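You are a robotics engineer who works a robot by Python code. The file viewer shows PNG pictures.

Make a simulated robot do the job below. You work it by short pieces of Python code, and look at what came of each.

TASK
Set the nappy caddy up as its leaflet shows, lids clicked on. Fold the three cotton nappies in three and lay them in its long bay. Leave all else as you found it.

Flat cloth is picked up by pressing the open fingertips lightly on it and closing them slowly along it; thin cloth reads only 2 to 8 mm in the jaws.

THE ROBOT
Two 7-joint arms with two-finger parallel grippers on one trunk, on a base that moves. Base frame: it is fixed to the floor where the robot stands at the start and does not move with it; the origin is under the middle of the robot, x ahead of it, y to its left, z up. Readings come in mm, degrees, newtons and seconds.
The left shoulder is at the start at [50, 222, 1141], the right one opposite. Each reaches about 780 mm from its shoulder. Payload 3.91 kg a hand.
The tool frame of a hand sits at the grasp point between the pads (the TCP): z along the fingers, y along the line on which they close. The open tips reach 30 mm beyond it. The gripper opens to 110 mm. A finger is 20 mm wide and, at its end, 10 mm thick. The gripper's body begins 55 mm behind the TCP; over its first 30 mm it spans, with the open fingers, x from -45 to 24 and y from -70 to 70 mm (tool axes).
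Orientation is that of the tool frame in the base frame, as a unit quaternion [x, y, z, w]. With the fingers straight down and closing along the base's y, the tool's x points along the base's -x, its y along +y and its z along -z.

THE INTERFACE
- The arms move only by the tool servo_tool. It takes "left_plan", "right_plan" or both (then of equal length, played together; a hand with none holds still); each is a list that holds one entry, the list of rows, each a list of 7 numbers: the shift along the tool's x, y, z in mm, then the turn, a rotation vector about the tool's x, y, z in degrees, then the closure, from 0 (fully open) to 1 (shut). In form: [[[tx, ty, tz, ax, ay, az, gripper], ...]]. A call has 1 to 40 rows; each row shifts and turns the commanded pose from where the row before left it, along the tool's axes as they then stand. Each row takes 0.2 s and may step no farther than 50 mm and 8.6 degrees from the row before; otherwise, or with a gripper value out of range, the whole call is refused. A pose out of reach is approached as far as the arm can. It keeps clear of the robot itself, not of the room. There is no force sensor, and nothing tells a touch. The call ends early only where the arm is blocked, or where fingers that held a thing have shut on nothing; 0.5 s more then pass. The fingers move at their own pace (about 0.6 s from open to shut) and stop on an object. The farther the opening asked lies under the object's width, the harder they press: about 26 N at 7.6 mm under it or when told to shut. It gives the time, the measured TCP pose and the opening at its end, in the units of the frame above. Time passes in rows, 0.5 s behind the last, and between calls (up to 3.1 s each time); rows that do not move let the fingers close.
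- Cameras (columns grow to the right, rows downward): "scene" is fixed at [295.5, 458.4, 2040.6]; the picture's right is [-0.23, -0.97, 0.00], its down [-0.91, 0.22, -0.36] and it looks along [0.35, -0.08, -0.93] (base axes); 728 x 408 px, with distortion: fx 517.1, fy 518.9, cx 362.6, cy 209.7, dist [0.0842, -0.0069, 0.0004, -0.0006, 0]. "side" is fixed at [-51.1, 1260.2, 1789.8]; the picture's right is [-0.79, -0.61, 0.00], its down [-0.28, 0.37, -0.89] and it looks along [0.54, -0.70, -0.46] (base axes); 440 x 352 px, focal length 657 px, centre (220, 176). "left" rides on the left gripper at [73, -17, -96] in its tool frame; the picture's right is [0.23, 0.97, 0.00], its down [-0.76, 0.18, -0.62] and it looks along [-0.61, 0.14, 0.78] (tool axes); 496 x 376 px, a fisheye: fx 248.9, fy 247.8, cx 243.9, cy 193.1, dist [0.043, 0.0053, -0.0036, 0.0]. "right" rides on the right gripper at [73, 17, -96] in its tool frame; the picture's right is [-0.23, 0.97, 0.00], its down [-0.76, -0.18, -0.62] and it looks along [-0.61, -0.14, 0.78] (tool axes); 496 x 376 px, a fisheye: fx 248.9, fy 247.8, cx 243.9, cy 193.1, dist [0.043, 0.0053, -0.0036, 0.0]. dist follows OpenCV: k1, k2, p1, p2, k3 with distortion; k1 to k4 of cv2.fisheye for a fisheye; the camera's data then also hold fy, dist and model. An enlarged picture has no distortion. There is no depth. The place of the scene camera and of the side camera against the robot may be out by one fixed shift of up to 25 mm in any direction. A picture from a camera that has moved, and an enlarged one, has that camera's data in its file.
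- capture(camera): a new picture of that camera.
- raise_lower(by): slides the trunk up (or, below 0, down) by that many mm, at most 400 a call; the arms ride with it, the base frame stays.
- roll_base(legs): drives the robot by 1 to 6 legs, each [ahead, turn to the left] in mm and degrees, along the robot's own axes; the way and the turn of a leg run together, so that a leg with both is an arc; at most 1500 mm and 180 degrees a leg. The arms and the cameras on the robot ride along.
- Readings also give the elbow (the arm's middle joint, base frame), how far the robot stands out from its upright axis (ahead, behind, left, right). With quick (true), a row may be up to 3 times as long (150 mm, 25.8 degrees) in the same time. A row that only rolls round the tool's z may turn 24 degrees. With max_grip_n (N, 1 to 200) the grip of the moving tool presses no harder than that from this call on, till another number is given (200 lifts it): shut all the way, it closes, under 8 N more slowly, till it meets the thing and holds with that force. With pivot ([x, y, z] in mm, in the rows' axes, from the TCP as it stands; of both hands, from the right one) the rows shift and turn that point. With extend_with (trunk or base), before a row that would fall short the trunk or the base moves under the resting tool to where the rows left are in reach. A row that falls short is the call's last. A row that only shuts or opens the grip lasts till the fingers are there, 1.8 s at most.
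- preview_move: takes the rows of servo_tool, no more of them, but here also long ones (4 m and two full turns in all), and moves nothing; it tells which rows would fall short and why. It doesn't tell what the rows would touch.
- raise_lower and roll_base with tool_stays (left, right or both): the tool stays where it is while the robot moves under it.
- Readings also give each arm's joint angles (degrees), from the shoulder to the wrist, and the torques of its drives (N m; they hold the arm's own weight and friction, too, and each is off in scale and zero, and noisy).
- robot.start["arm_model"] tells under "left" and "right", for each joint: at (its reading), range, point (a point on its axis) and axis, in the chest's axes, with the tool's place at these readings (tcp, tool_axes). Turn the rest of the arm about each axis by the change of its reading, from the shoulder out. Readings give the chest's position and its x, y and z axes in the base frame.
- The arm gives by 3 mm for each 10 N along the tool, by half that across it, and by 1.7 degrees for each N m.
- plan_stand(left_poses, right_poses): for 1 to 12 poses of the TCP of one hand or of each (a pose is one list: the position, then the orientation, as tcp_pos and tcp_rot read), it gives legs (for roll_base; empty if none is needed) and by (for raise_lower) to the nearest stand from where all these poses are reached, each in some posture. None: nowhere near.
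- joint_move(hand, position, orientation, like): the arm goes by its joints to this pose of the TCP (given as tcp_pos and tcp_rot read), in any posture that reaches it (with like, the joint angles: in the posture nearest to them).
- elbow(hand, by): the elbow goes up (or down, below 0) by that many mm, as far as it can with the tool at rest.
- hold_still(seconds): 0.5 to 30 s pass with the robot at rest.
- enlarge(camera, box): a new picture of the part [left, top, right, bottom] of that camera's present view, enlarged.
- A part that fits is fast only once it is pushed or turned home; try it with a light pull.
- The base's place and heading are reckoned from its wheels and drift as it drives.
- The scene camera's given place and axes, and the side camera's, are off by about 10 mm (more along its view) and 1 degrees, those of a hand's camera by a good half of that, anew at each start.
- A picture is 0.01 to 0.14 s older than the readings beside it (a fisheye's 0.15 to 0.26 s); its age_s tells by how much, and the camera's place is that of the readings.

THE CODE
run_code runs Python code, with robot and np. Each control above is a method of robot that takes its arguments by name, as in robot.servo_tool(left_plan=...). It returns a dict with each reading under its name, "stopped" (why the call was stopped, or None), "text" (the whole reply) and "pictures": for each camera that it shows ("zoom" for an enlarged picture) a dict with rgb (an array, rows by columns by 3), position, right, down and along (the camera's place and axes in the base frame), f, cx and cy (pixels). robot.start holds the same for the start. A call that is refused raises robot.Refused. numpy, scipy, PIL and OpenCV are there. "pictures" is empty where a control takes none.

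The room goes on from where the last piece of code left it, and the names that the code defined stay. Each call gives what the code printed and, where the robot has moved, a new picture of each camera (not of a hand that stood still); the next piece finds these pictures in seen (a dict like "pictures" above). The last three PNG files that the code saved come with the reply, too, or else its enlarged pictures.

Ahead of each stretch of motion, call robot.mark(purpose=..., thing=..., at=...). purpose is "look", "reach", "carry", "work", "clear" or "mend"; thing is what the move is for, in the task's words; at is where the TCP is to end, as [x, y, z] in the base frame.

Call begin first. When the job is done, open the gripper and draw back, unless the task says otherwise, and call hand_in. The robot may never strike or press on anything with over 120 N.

Request:
begin()

```text
The code runs in /workdir/runs/start0.
time: 0.0
left_tcp_pos: [297.9, 272.0, 1086.5]
left_tcp_rot: [0.0, 1.0, 0.0, 0.0]
left_finger_gap: 110.2
left_joint angles: [-8.2, 121.3, 27.8, 129.3, -55.1, 83.3, -132.8]
left_joint torques: [5.21, 6.42, 4.16, -3.03, 0.03, 0.03, -0.03]
left_elbow: [91.0, 472.0, 1299.0]
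right_tcp_pos: [459.6, -54.0, 1065.3]
right_tcp_rot: [0.0, 1.0, 0.0, 0.0]
right_finger_gap: 110.2
right_joint angles: [104.9, 20.3, -89.1, 85.4, -76.4, 97.1, -113.9]
right_joint torques: [13.66, -1.33, 5.88, -4.15, -0.04, 0.11, 0.05]
right_elbow: [326.0, -307.0, 1215.0]
trunk travel left (down, up): [-383.0, 100.0]
robot x, y, heading: [-1.1, 1.1, -0.1]
stands out: [500.0, 290.0, 540.0, 370.0]
chest position: [-0.0, -0.0, 1140.8]
chest axes: [[1.0, 0.0, 0.0], [0.0, 1.0, 0.0], [0.0, 0.0, 1.0]]
at 0 s; pictures: scene, right, left, side
```

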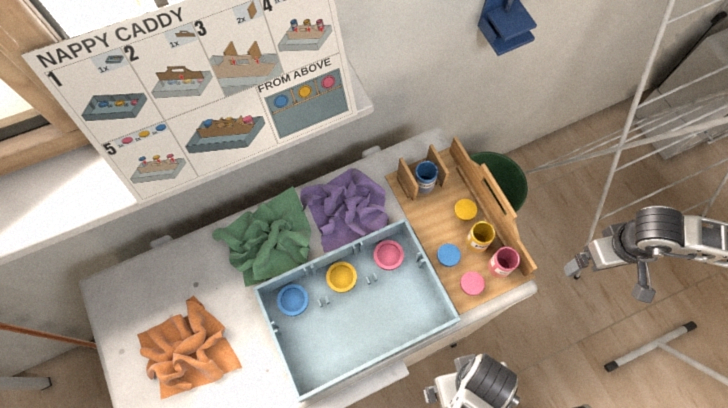

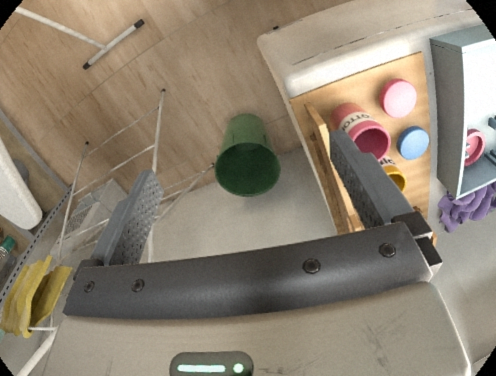

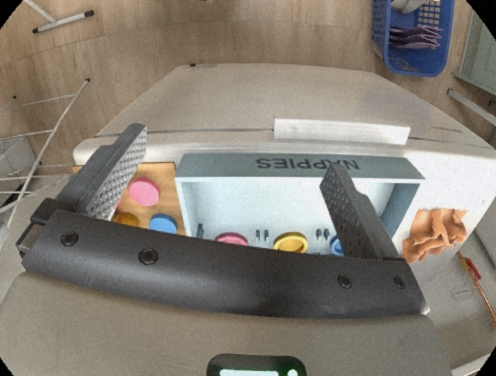

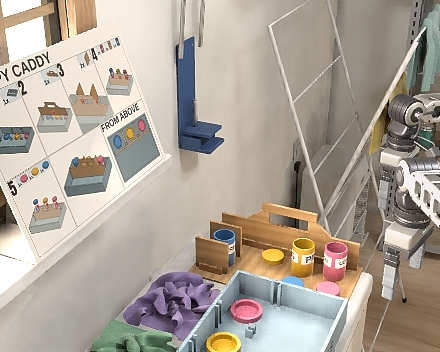

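```python
from PIL import Image
import os
print(robot.start.keys())
print(robot.start['arm_model'])
def save(p,name): Image.fromarray(p['rgb']).save(name)
r=robot.enlarge(camera='scene',box=[20,0,200,110]); print(r['text']); p=r['pictures']['zoom']; print(p['rgb'].shape, {k:v for k,v in p.items() if k!='rgb'}); save(p,'a.png')
r=robot.enlarge(camera='scene',box=[170,0,350,110]); save(r['pictures']['zoom'],'b.png')
r=robot.enlarge(camera='scene',box=[90,70,370,210]); save(r['pictures']['zoom'],'c.png')
```

```text
dict_keys(['stopped', 'text', 'time', 'left_tcp_pos', 'left_tcp_rot', 'left_finger_gap', 'left_joint angles', 'left_joint torques', 'left_elbow', 'right_tcp_pos', 'right_tcp_rot', 'right_finger_gap', 'right_joint angles', 'right_joint torques', 'right_elbow', 'trunk travel left (down, up)', 'robot x, y, heading', 'stands out', 'chest position', 'chest axes', 'pictures', 'arm_model'])
{'left': {'at': [-8.24, 121.31, 27.84, 129.3, -55.12, 83.26, -132.77], 'range': [[-66.0, 170.0], [-23.0, 147.0], [-147.0, 147.0], [2.0, 144.0], [-164.0, 164.0], [-115.0, 115.0], [-172.0, 172.0]], 'point': [[50.0, 157.8, 0.0], [50.0, 222.2, 0.0], [56.7, 298.5, 45.9], [90.8, 471.7, 158.4], [165.9, 414.6, 158.9], [298.0, 271.9, 135.7], [297.9, 271.9, 80.7]], 'axis': [[0.0, -1.0, 0.0], [0.9897, 0.0, -0.1434], [-0.0745, -0.8544, -0.5143], [0.3538, 0.4595, -0.8147], [-0.6743, 0.7289, 0.1183], [0.7341, 0.679, -0.0001], [0.0007, -0.0007, 1.0]], 'slides': [False, False, False, False, False, False, False], 'tcp': [297.8, 272.0, -54.3], 'tool_axes': [[-1.0, -0.0001, 0.0007], [-0.0001, 1.0, 0.0007], [-0.0007, 0.0007, -1.0]]}, 'right': {'at': [104.95, 20.34, -89.06, 85.45, -76.4, 97.12, -113.95], 'range': [[-66.0, 170.0], [-23.0, 147.0], [-147.0, 147.0], [2.0, 144.0], [-164.0, 164.0], [-115.0,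 115.0], [-172.0, 172.0]], 'point': [[50.0, -157.8, 0.0], [50.0, -222.2, 0.0], [130.9, -253.3, 21.6], [326.2, -306.9, 74.1], [380.9, -231.8, 90.2], [459.7, -54.2, 114.6], [459.7, -54.1, 59.6]], 'axis': [[0.0, -1.0, 0.0], [0.258, 0.0, -0.9662], [0.9059, -0.3476, 0.2419], [-0.2634, -0.0154, 0.9646], [0.4025, 0.907, 0.1244], [-0.9141, 0.4055, 0.0006], [-0.0003, 0.0007, -1.0]], 'slides': [False, False, False, False, False, False, False], 'tcp': [459.6, -54.0, -75.4], 'tool_axes': [[-1.0, -0.0004, 0.0003], [-0.0004, 1.0, 0.0007], [-0.0003, 0.0007, -1.0]]}}
3.75 times; it has an f, cx and cy of its own
(409, 728, 3) {'position': array([ 295.5,  458.4, 2040.6]), 'right': array([-0.2346, -0.9721,  0.    ]), 'down': array([-0.9084,  0.2192, -0.3561]), 'along': array([ 0.3461, -0.0835, -0.9345]), 'f': 1941.6, 'cx': 1283.2, 'cy': 768.8, 'age_s': 0.111}
at 0 s; pictures: a.png, b.png, c.png
```

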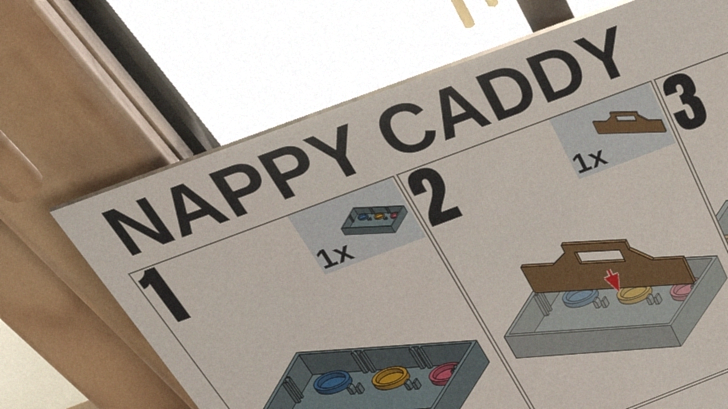

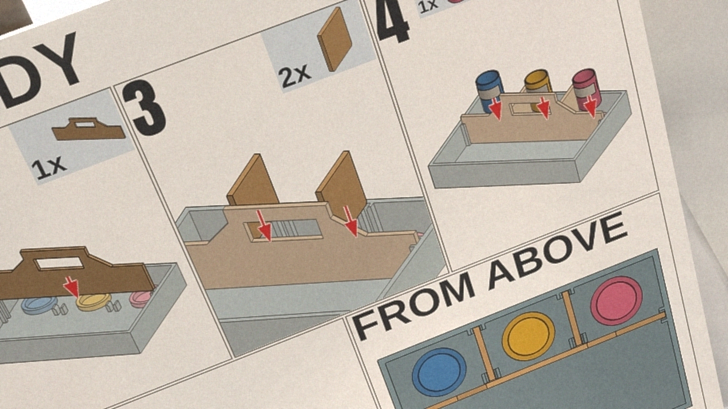

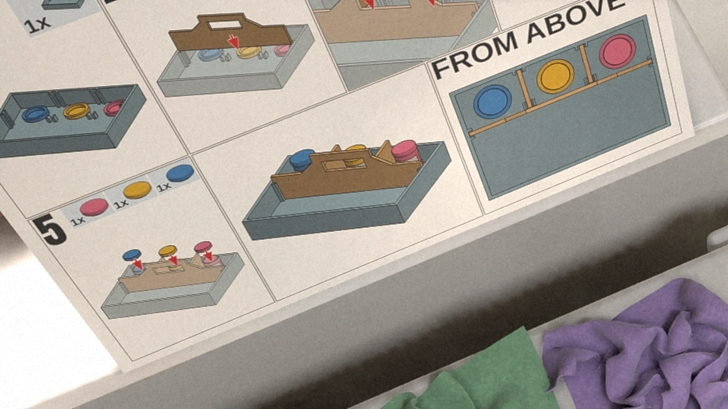

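```python
r=robot.enlarge(camera='scene',box=[380,130,560,320]); save(r['pictures']['zoom'],'a.png')
r=robot.enlarge(camera='scene',box=[240,205,470,408]); save(r['pictures']['zoom'],'b.png')
r=robot.enlarge(camera='side',box=[180,190,380,340]); save(r['pictures']['zoom'],'c.png')
```

```text
at 0 s; pictures: a.png, b.png, c.png
```

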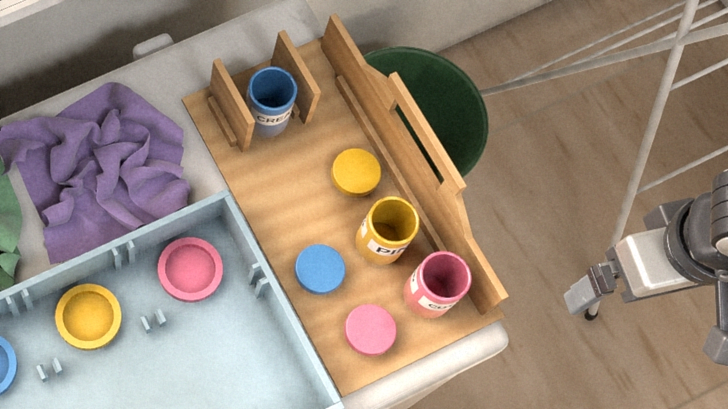

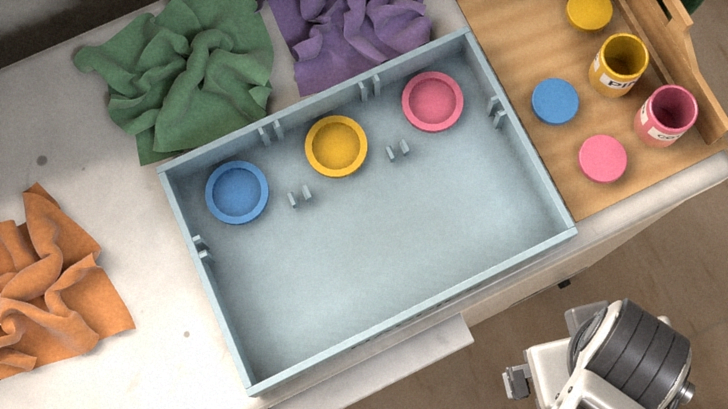

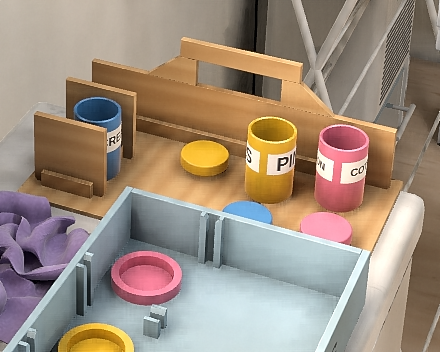

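```python
r=robot.enlarge(camera='scene',box=[240,0,360,68]); save(r['pictures']['zoom'],'a.png')
r=robot.enlarge(camera='scene',box=[165,90,285,158]); save(r['pictures']['zoom'],'b.png')
r=robot.enlarge(camera='scene',box=[245,55,365,140]); save(r['pictures']['zoom'],'c.png')
```

```text
at 0 s; pictures: a.png, b.png, c.png
```

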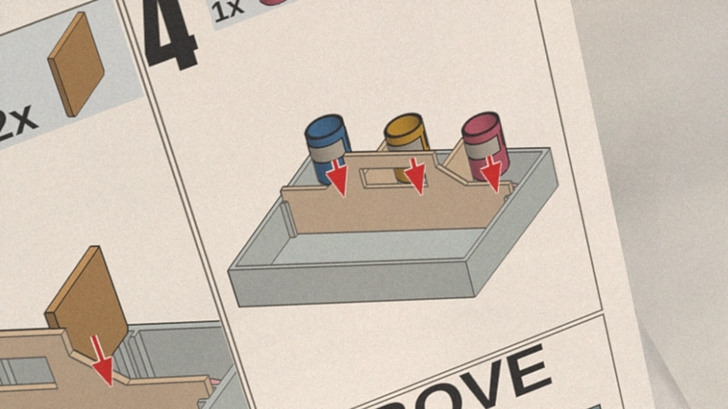

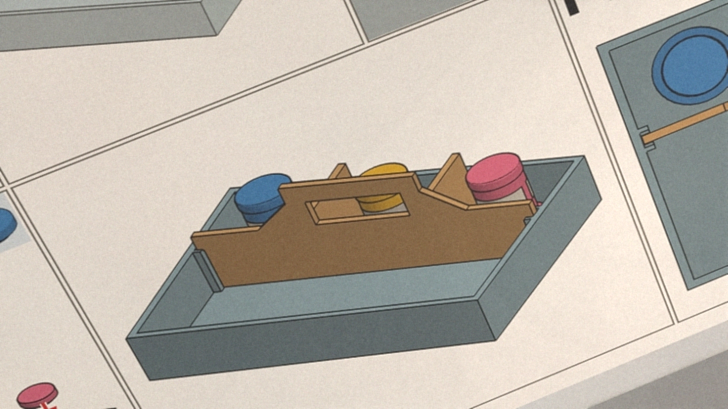

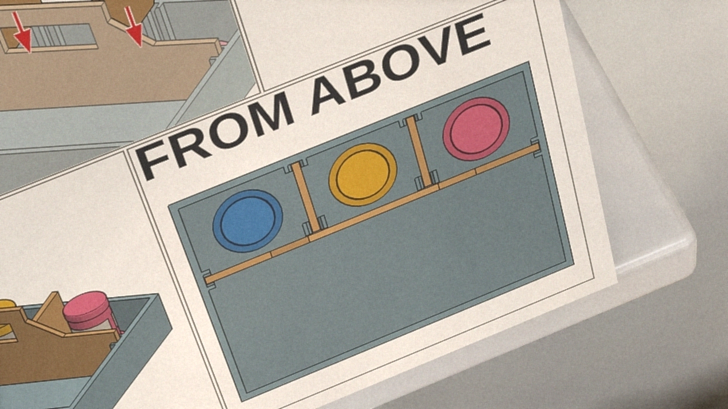

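```python
r=robot.enlarge(camera='side',box=[0,20,200,270]); save(r['pictures']['zoom'],'a.png')
r=robot.enlarge(camera='scene',box=[60,150,420,408]); save(r['pictures']['zoom'],'b.png')
r=robot.enlarge(camera='scene',box=[95,115,215,200]); save(r['pictures']['zoom'],'c.png')
```

```text
at 0 s; pictures: a.png, b.png, c.png
```

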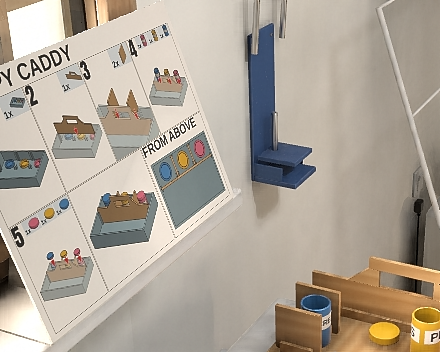

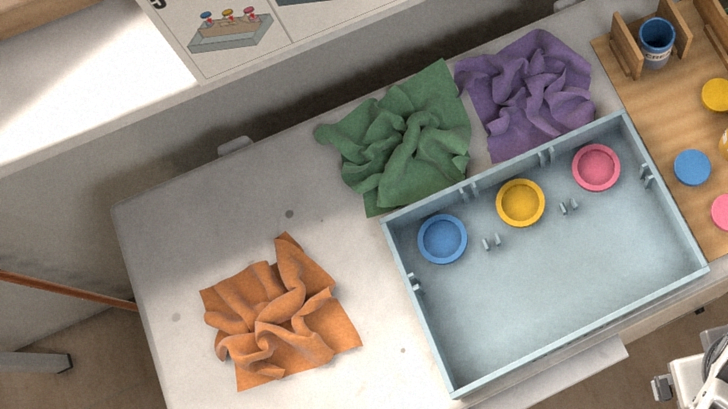

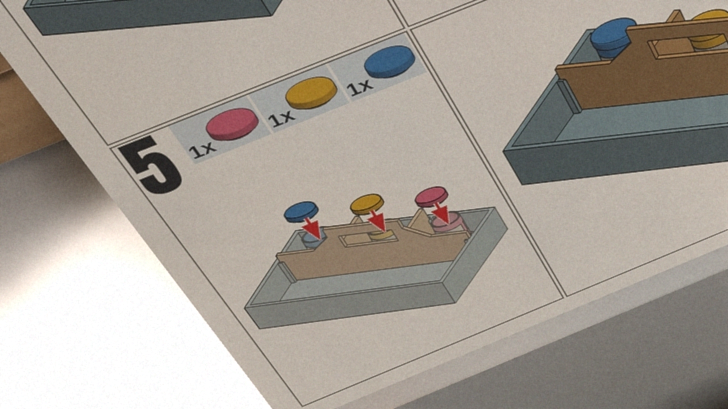

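```python
import cv2, json, pickle
from scipy.spatial.transform import Rotation as Rot
from scipy.optimize import least_squares
for c,p in robot.start['pictures'].items():
    print(c,{k:(v if k!='rgb' else v.shape) for k,v in p.items()})
r=robot.enlarge(camera='right',box=[280,30,496,240]); p=r['pictures']['zoom']; save(p,'a.png'); print({k:(v if k!='rgb' else v.shape) for k,v in p.items()}); zR0=p
r=robot.enlarge(camera='left',box=[90,120,290,270]); save(r['pictures']['zoom'],'b.png'); zL0=r['pictures']['zoom']
r=robot.enlarge(camera='left',box=[270,120,490,290]); save(r['pictures']['zoom'],'c.png'); zL1=r['pictures']['zoom']
```

```text
scene {'position': array([ 295.5,  458.4, 2040.6]), 'right': array([-0.2346, -0.9721,  0.    ]), 'down': array([-0.9084,  0.2192, -0.3561]), 'along': array([ 0.3461, -0.0835, -0.9345]), 'f': 517.1, 'cx': 362.6, 'cy': 209.7, 'fy': 518.9, 'dist': array([ 0.0842, -0.0069,  0.0004, -0.0006,  0.    ]), 'model': 'radial', 'age_s': 0.111, 'rgb': (408, 728, 3)}
right {'position': array([ 386.8,  -37.4, 1162.7]), 'right': array([ 2.238e-01,  9.746e-01, -1.000e-04]), 'down': array([ 0.7628, -0.1751,  0.6225]), 'along': array([ 0.6067, -0.1394, -0.7827]), 'f': 248.9, 'cx': 243.9, 'cy': 193.1, 'fy': 247.8, 'dist': array([ 0.043 ,  0.0053, -0.0036,  0.    ]), 'model': 'fisheye', 'age_s': 0.19, 'rgb': (376, 496, 3)}
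left {'position': array([ 225.1,  255.1, 1182.1]), 'right': array([-2.305e-01,  9.731e-01,  2.000e-04]), 'down': array([0.7617, 0.1802, 0.6223]), 'along': array([ 0.6054,  0.1435, -0.7828]), 'f': 248.9, 'cx': 243.9, 'cy': 193.1, 'fy': 247.8, 'dist': array([ 0.043 ,  0.0053, -0.0036,  0.    ]), 'model': 'fisheye', 'age_s': 0.2, 'rgb': (376, 496, 3)}
side {'position': array([ -51.1, 1260.2, 1789.8]), 'right': array([-0.7924, -0.6099,  0.    ]), 'down': array([-0.2834,  0.3682, -0.8855]), 'along': array([ 0.5401, -0.7017, -0.4647]), 'f': 656.8, 'cx': 220.0, 'cy': 176.0, 'age_s': 0.086, 'rgb': (352, 440, 3)}
{'position': array([ 386.8,  -37.4, 1162.7]), 'right': array([ 2.238e-01,  9.746e-01, -1.000e-04]), 'down': array([ 0.7628, -0.1751,  0.6225]), 'along': array([ 0.6067, -0.1394, -0.7827]), 'f': 204.7, 'cx': 56.7, 'cy': 438.8, 'age_s': 0.19, 'rgb': (496, 496, 3)}
at 0 s; pictures: a.png, b.png, c.png
```

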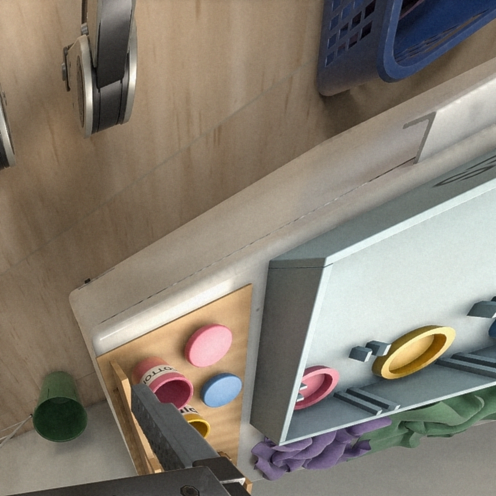

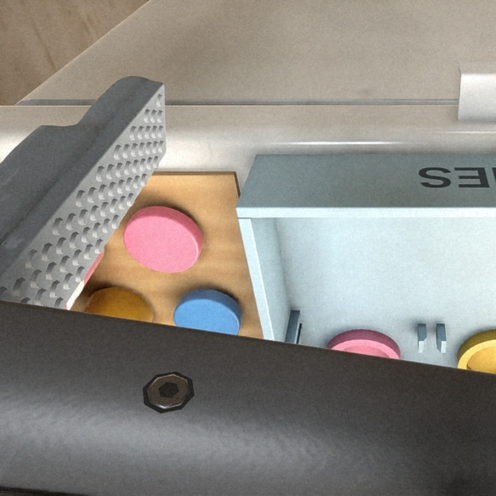

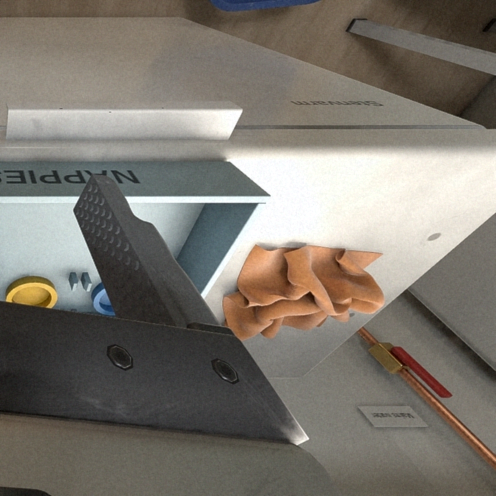

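```python
from PIL import ImageDraw
def ray(p,u,v):
    fx=p['f']; fy=p.get('fy',fx)
    K=np.array([[fx,0,p['cx']],[0,fy,p['cy']],[0,0,1.]])
    pt=np.array([[[u,v]]],float)
    m=p.get('model')
    if m=='fisheye':
        xd=(u-p['cx'])/fx; yd=(v-p['cy'])/fy; td=np.hypot(xd,yd); k=p['dist']; t=td
        for i in range(30):
            f_=t*(1+k[0]*t**2+k[1]*t**4+k[2]*t**6+k[3]*t**8)-td
            t-=f_/(1+3*k[0]*t**2+5*k[1]*t**4+7*k[2]*t**6+9*k[3]*t**8)
        s=np.sin(t)/max(td,1e-9); c=np.array([xd*s,yd*s,np.cos(t)])
    elif m=='radial':
        x,y=cv2.undistortPoints(pt,K,np.array(p['dist']))[0,0]; c=np.array([x,y,1.])
    else:
        c=np.array([(u-p['cx'])/fx,(v-p['cy'])/fy,1.])
    d=c[0]*np.array(p['right'])+c[1]*np.array(p['down'])+c[2]*np.array(p['along'])
    return np.array(p['position'],float), d/np.linalg.norm(d)
def proj(p,X):
    X=np.atleast_2d(np.array(X,float))-p['position']
    c=np.stack([X@p['right'],X@p['down'],X@p['along']],1)
    fx=p['f']; fy=p.get('fy',fx); m=p.get('model')
    if m=='fisheye':
        rr=np.hypot(c[:,0],c[:,1]); t=np.arctan2(rr,c[:,2]); k=p['dist']
        td=t*(1+k[0]*t**2+k[1]*t**4+k[2]*t**6+k[3]*t**8); x=c[:,0]/np.maximum(rr,1e-9)*td; y=c[:,1]/np.maximum(rr,1e-9)*td
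    else:
        x=c[:,0]/c[:,2]; y=c[:,1]/c[:,2]
        if m=='radial':
            k1,k2,p1,p2,k3=p['dist']; r2=x*x+y*y; s=1+k1*r2+k2*r2**2+k3*r2**3
            x,y=x*s+2*p1*x*y+p2*(r2+2*x*x), y*s+p1*(r2+2*y*y)+2*p2*x*y
    return np.stack([fx*x+p['cx'],fy*y+p['cy']],1)
def onz(p,u,v,z):
    o,d=ray(p,u,v); return o+d*(z-o[2])/d[2]
def tri(obs):
    A=np.zeros((3,3)); b=np.zeros(3); rs=[ray(*o) for o in obs]
    for o,d in rs:
        M=np.eye(3)-np.outer(d,d); A+=M; b+=M@o
    X=np.linalg.solve(A,b)
    return X,[round(float(np.linalg.norm(np.cross(X-o,d))),1) for o,d in rs]
def zoom(cam,box):
    p=robot.enlarge(camera=cam,box=list(map(float,box)))['pictures']['zoom']; p['cam']=cam; return p
def show(p,name,s=2,grid=50,crop=None,pts=None,lines=None):
    im=Image.fromarray(p['rgb']); W,H=im.size
    if crop is None: crop=(0,0,W,H)
    x0,y0,x1,y1=crop
    im=im.crop(crop).resize((int((x1-x0)*s),int((y1-y0)*s)),Image.BICUBIC); d=ImageDraw.Draw(im)
    T=lambda u,v:((u-x0+.5)*s,(v-y0+.5)*s)
    if grid:
        for u in range(int(np.ceil(x0/grid))*grid,x1,grid):
            d.text((T(u,0)[0]+2,0),str(u),fill=(255,0,0))
            for v in range(int(np.ceil(y0/grid))*grid,y1,grid):
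                a,b=T(u,v); d.line([a-3,b,a+3,b],fill=(255,0,0)); d.line([a,b-3,a,b+3],fill=(255,0,0))
        for v in range(int(np.ceil(y0/grid))*grid,y1,grid): d.text((0,T(0,v)[1]+2),str(v),fill=(255,0,0))
    if pts is not None:
        for u,v in proj(p,pts):
            a,b=T(u,v); d.ellipse([a-2.5,b-2.5,a+2.5,b+2.5],outline=(0,255,0))
    if lines is not None:
        for L in lines:
            L=np.array(L,float); Q=np.concatenate([np.linspace(L[i],L[i+1],8) for i in range(len(L)-1)])
            d.line([T(u,v) for u,v in proj(p,Q)],fill=(0,255,0))
    im.save(name)
np.set_printoptions(precision=1,suppress=True)
S1=zoom('scene',[380,130,560,232]); S2=zoom('scene',[380,220,560,322]); D1=zoom('side',[185,195,370,343])
show(S1,'a.png'); show(S2,'b.png'); show(D1,'c.png',s=3)
```

```text
at 0 s; pictures: a.png, b.png, c.png
```

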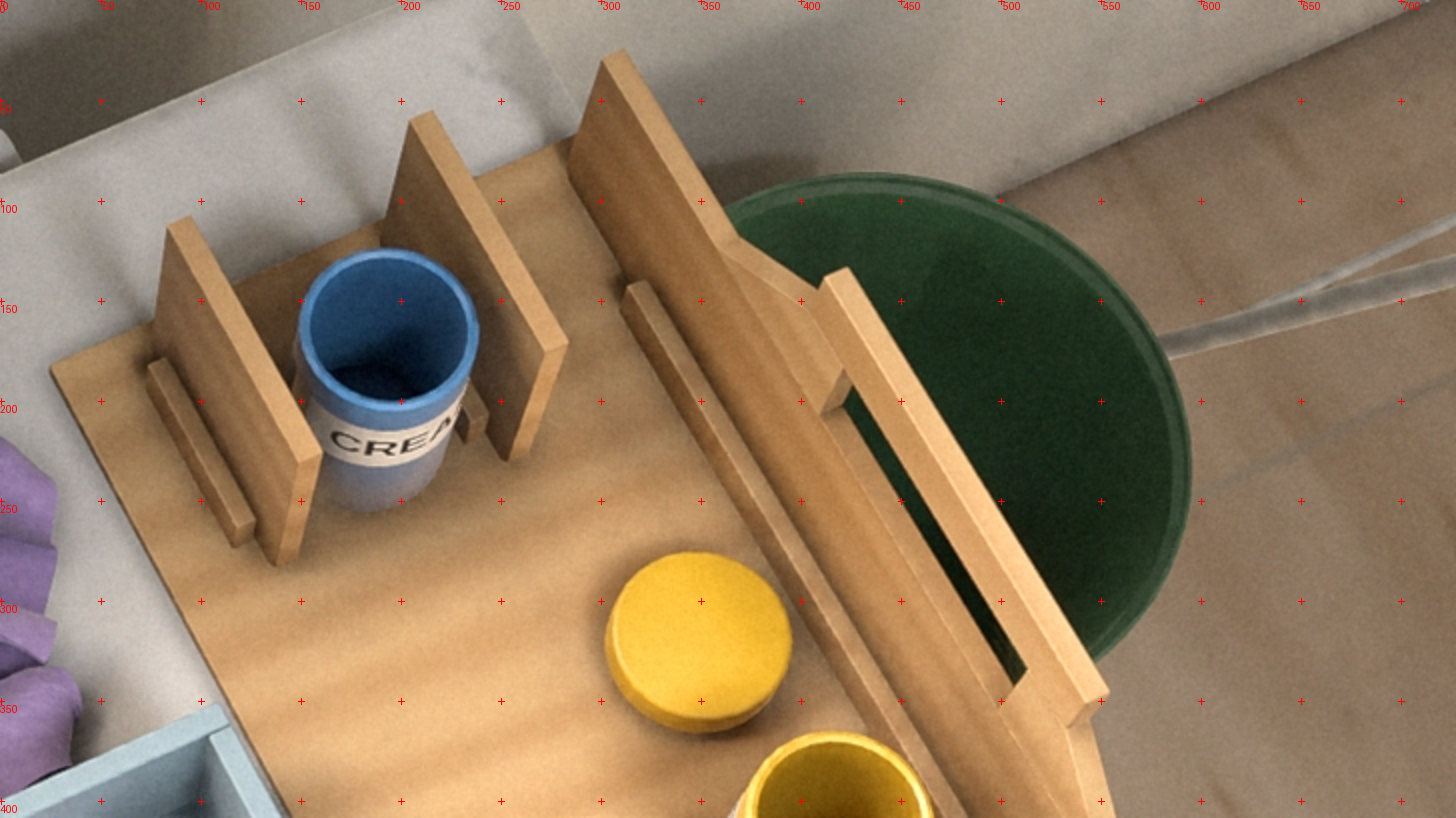

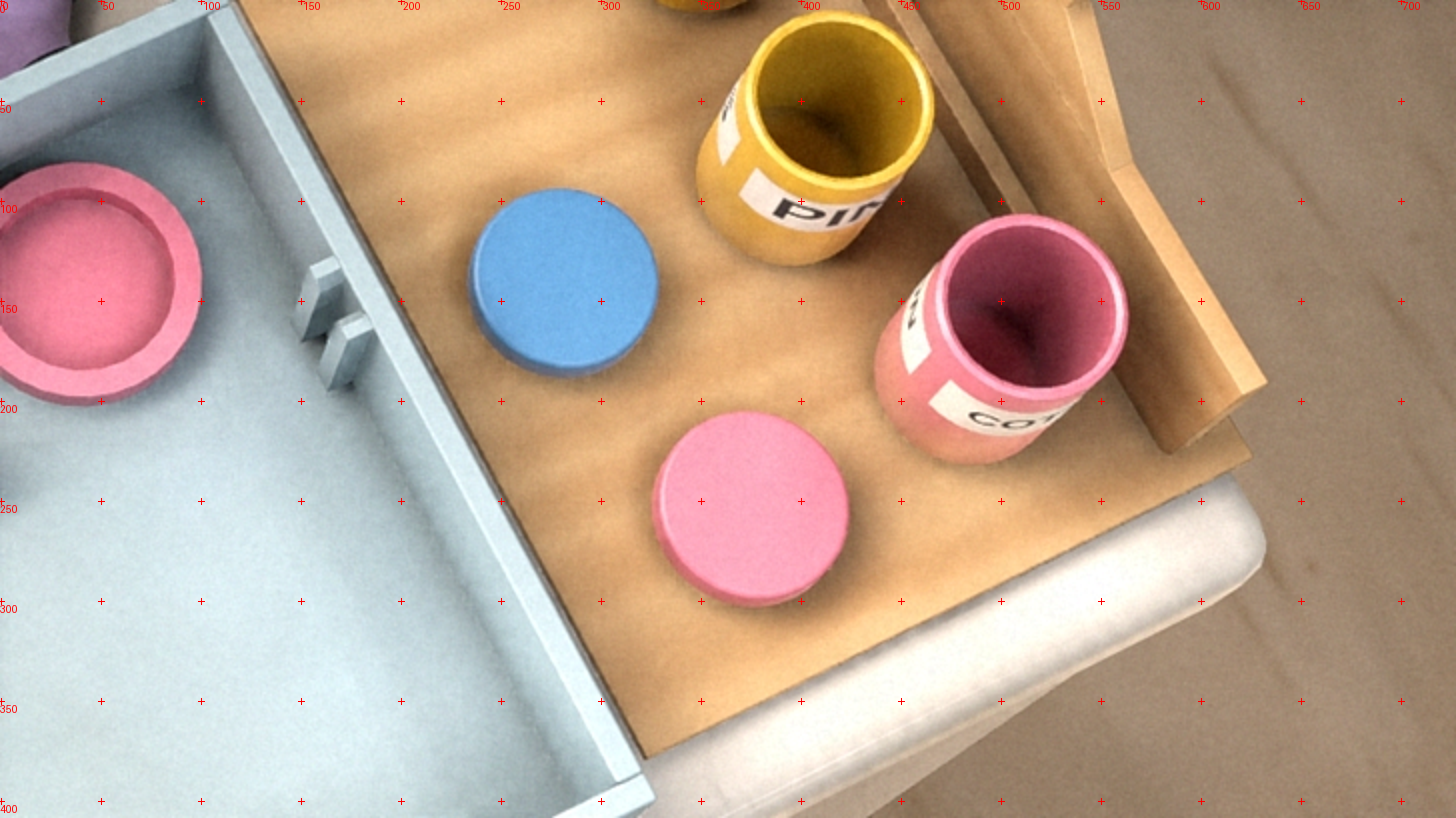

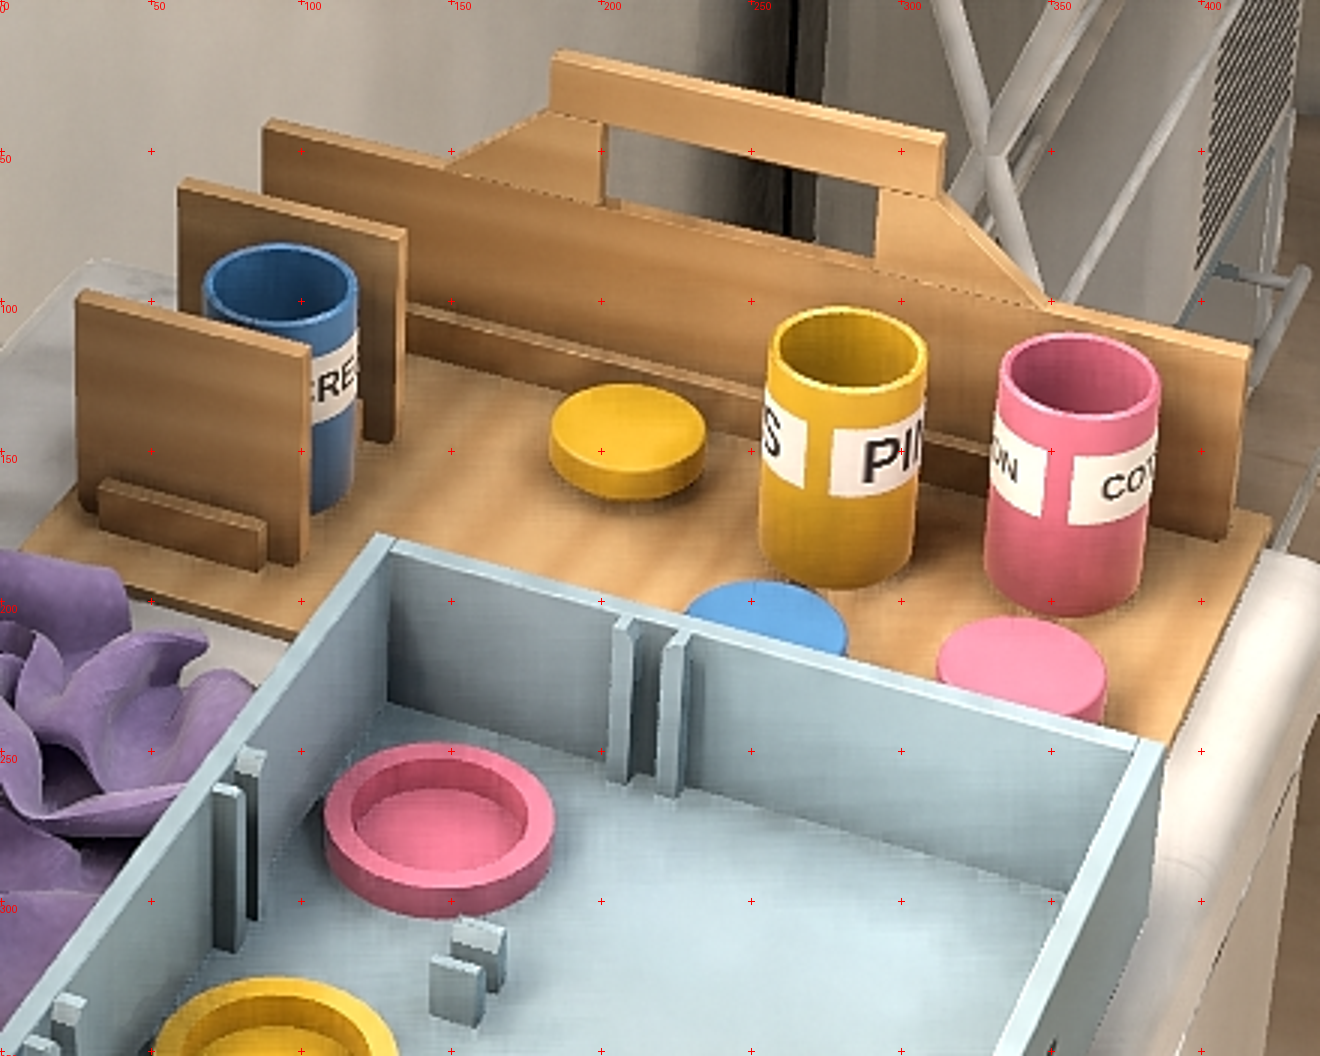

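```python
def up(p,s=2,crop=None):
    q=dict(p); im=Image.fromarray(p['rgb']); W,H=im.size
    if crop is None: crop=(0,0,W,H)
    x0,y0,x1,y1=crop
    q['rgb']=np.array(im.crop(crop).resize((int(round((x1-x0)*s)),int(round((y1-y0)*s))),Image.BICUBIC))
    q['f']=p['f']*s; q['cx']=(p['cx']-x0)*s; q['cy']=(p['cy']-y0)*s
    if 'fy' in p: q['fy']=p['fy']*s
    return q
def disp(p,name,pts=None,lines=None,grid=100): show(p,name,s=1,grid=grid,pts=pts,lines=lines)
S1u=up(S1);S2u=up(S2);D1u=up(D1,3)
S3=up(zoom('scene',[245,215,425,316])); S4=up(zoom('scene',[255,295,455,408]))
disp(S3,'a.png'); disp(S4,'b.png')
R1=up(zoom('right',[300,60,470,230])); disp(R1,'c.png')
```

```text
at 0 s; pictures: a.png, b.png, c.png
```

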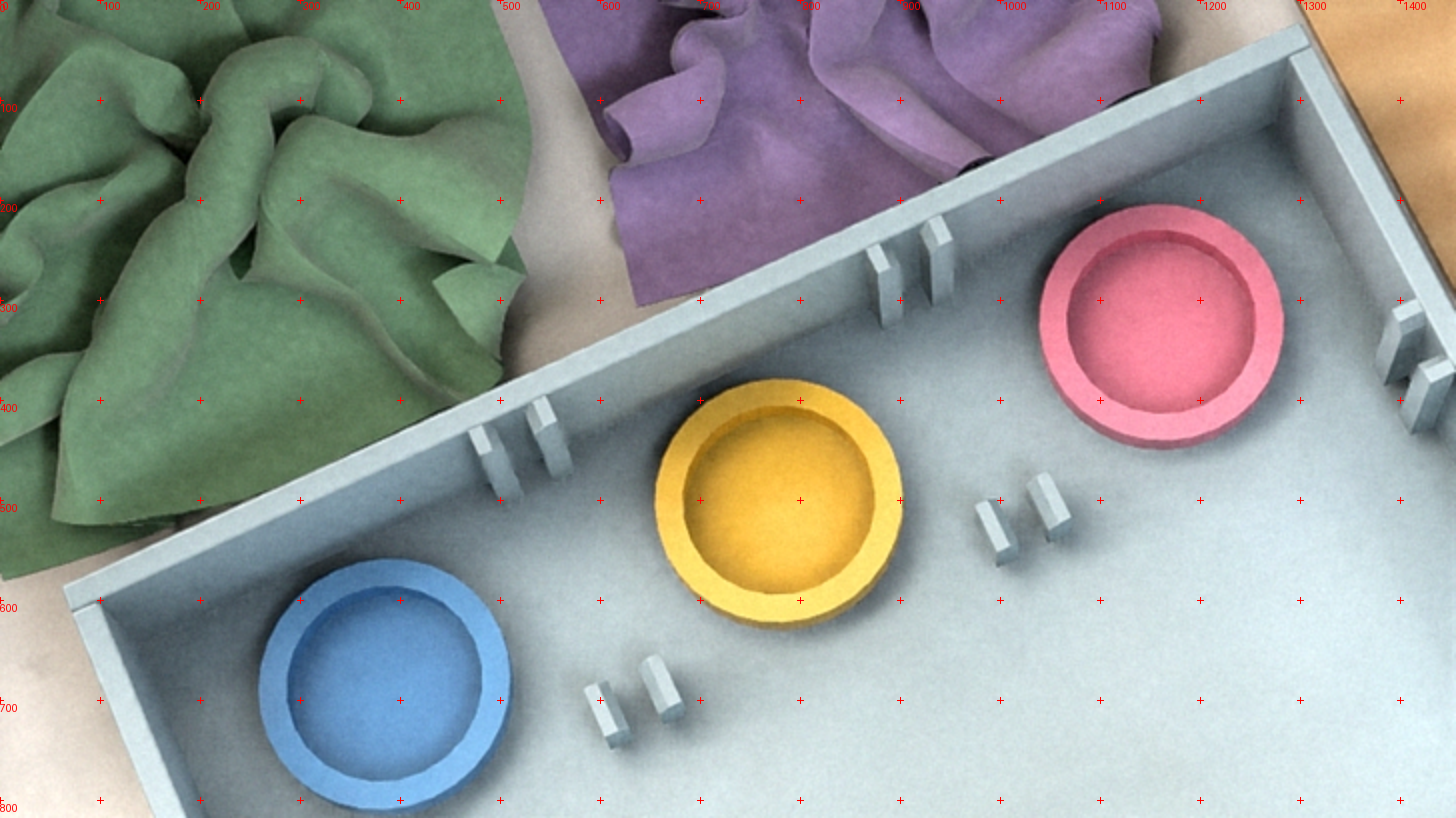

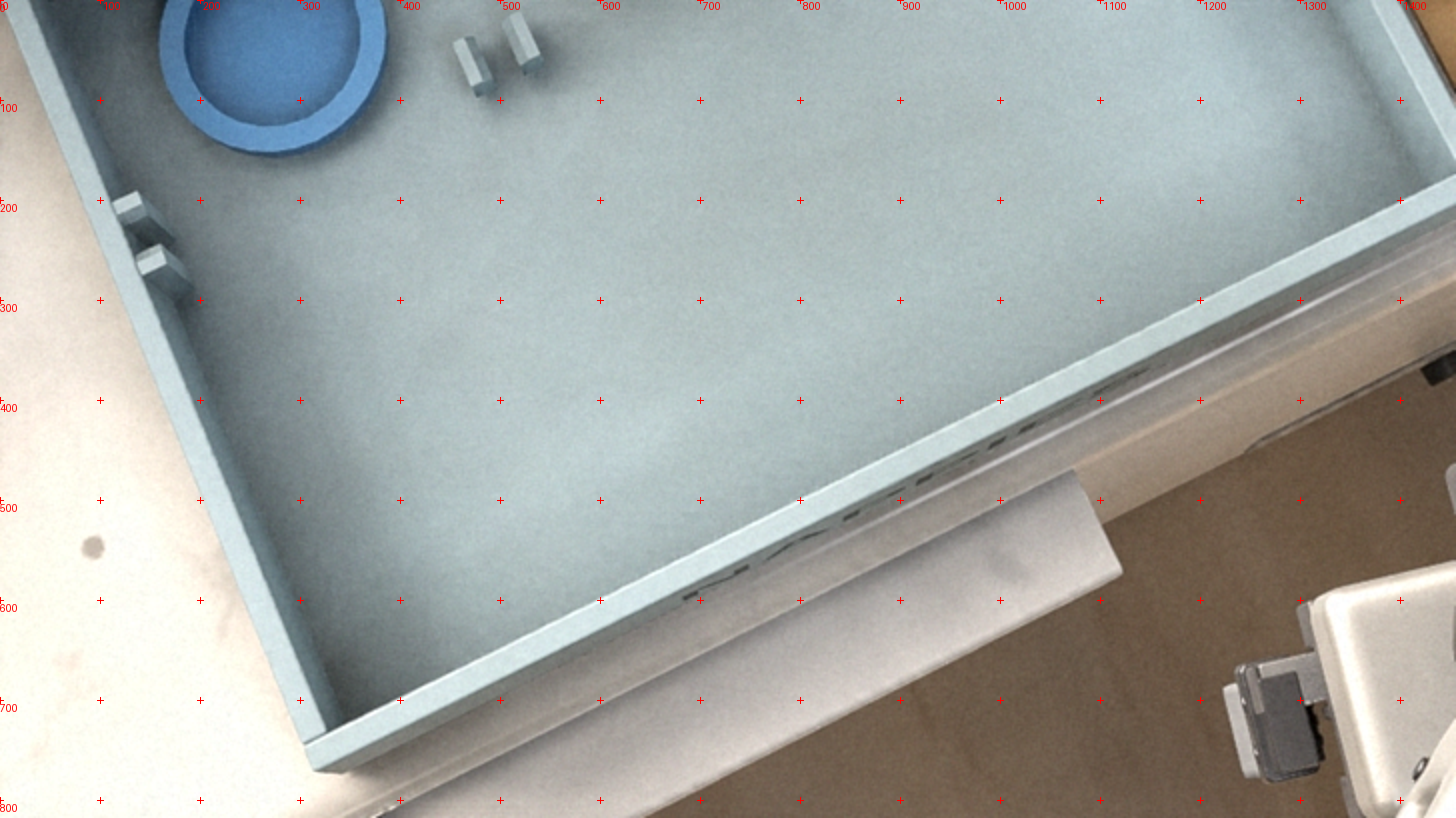

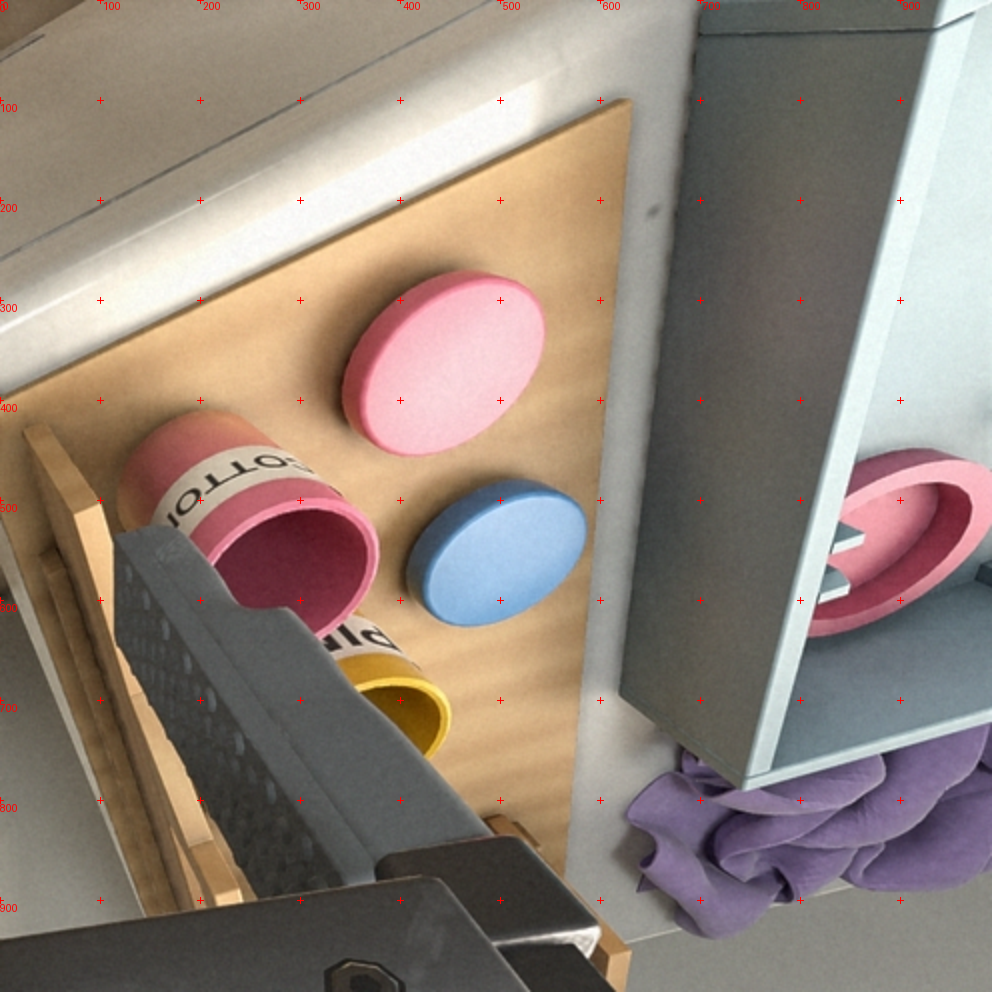

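```python
L1=up(zoom('left',[120,130,270,280])); disp(L1,'a.png')
L2=up(zoom('left',[290,120,450,280])); disp(L2,'b.png')
R2=up(zoom('right',[390,20,496,150])); disp(R2,'c.png')
```

```text
at 0 s; pictures: a.png, b.png, c.png
```

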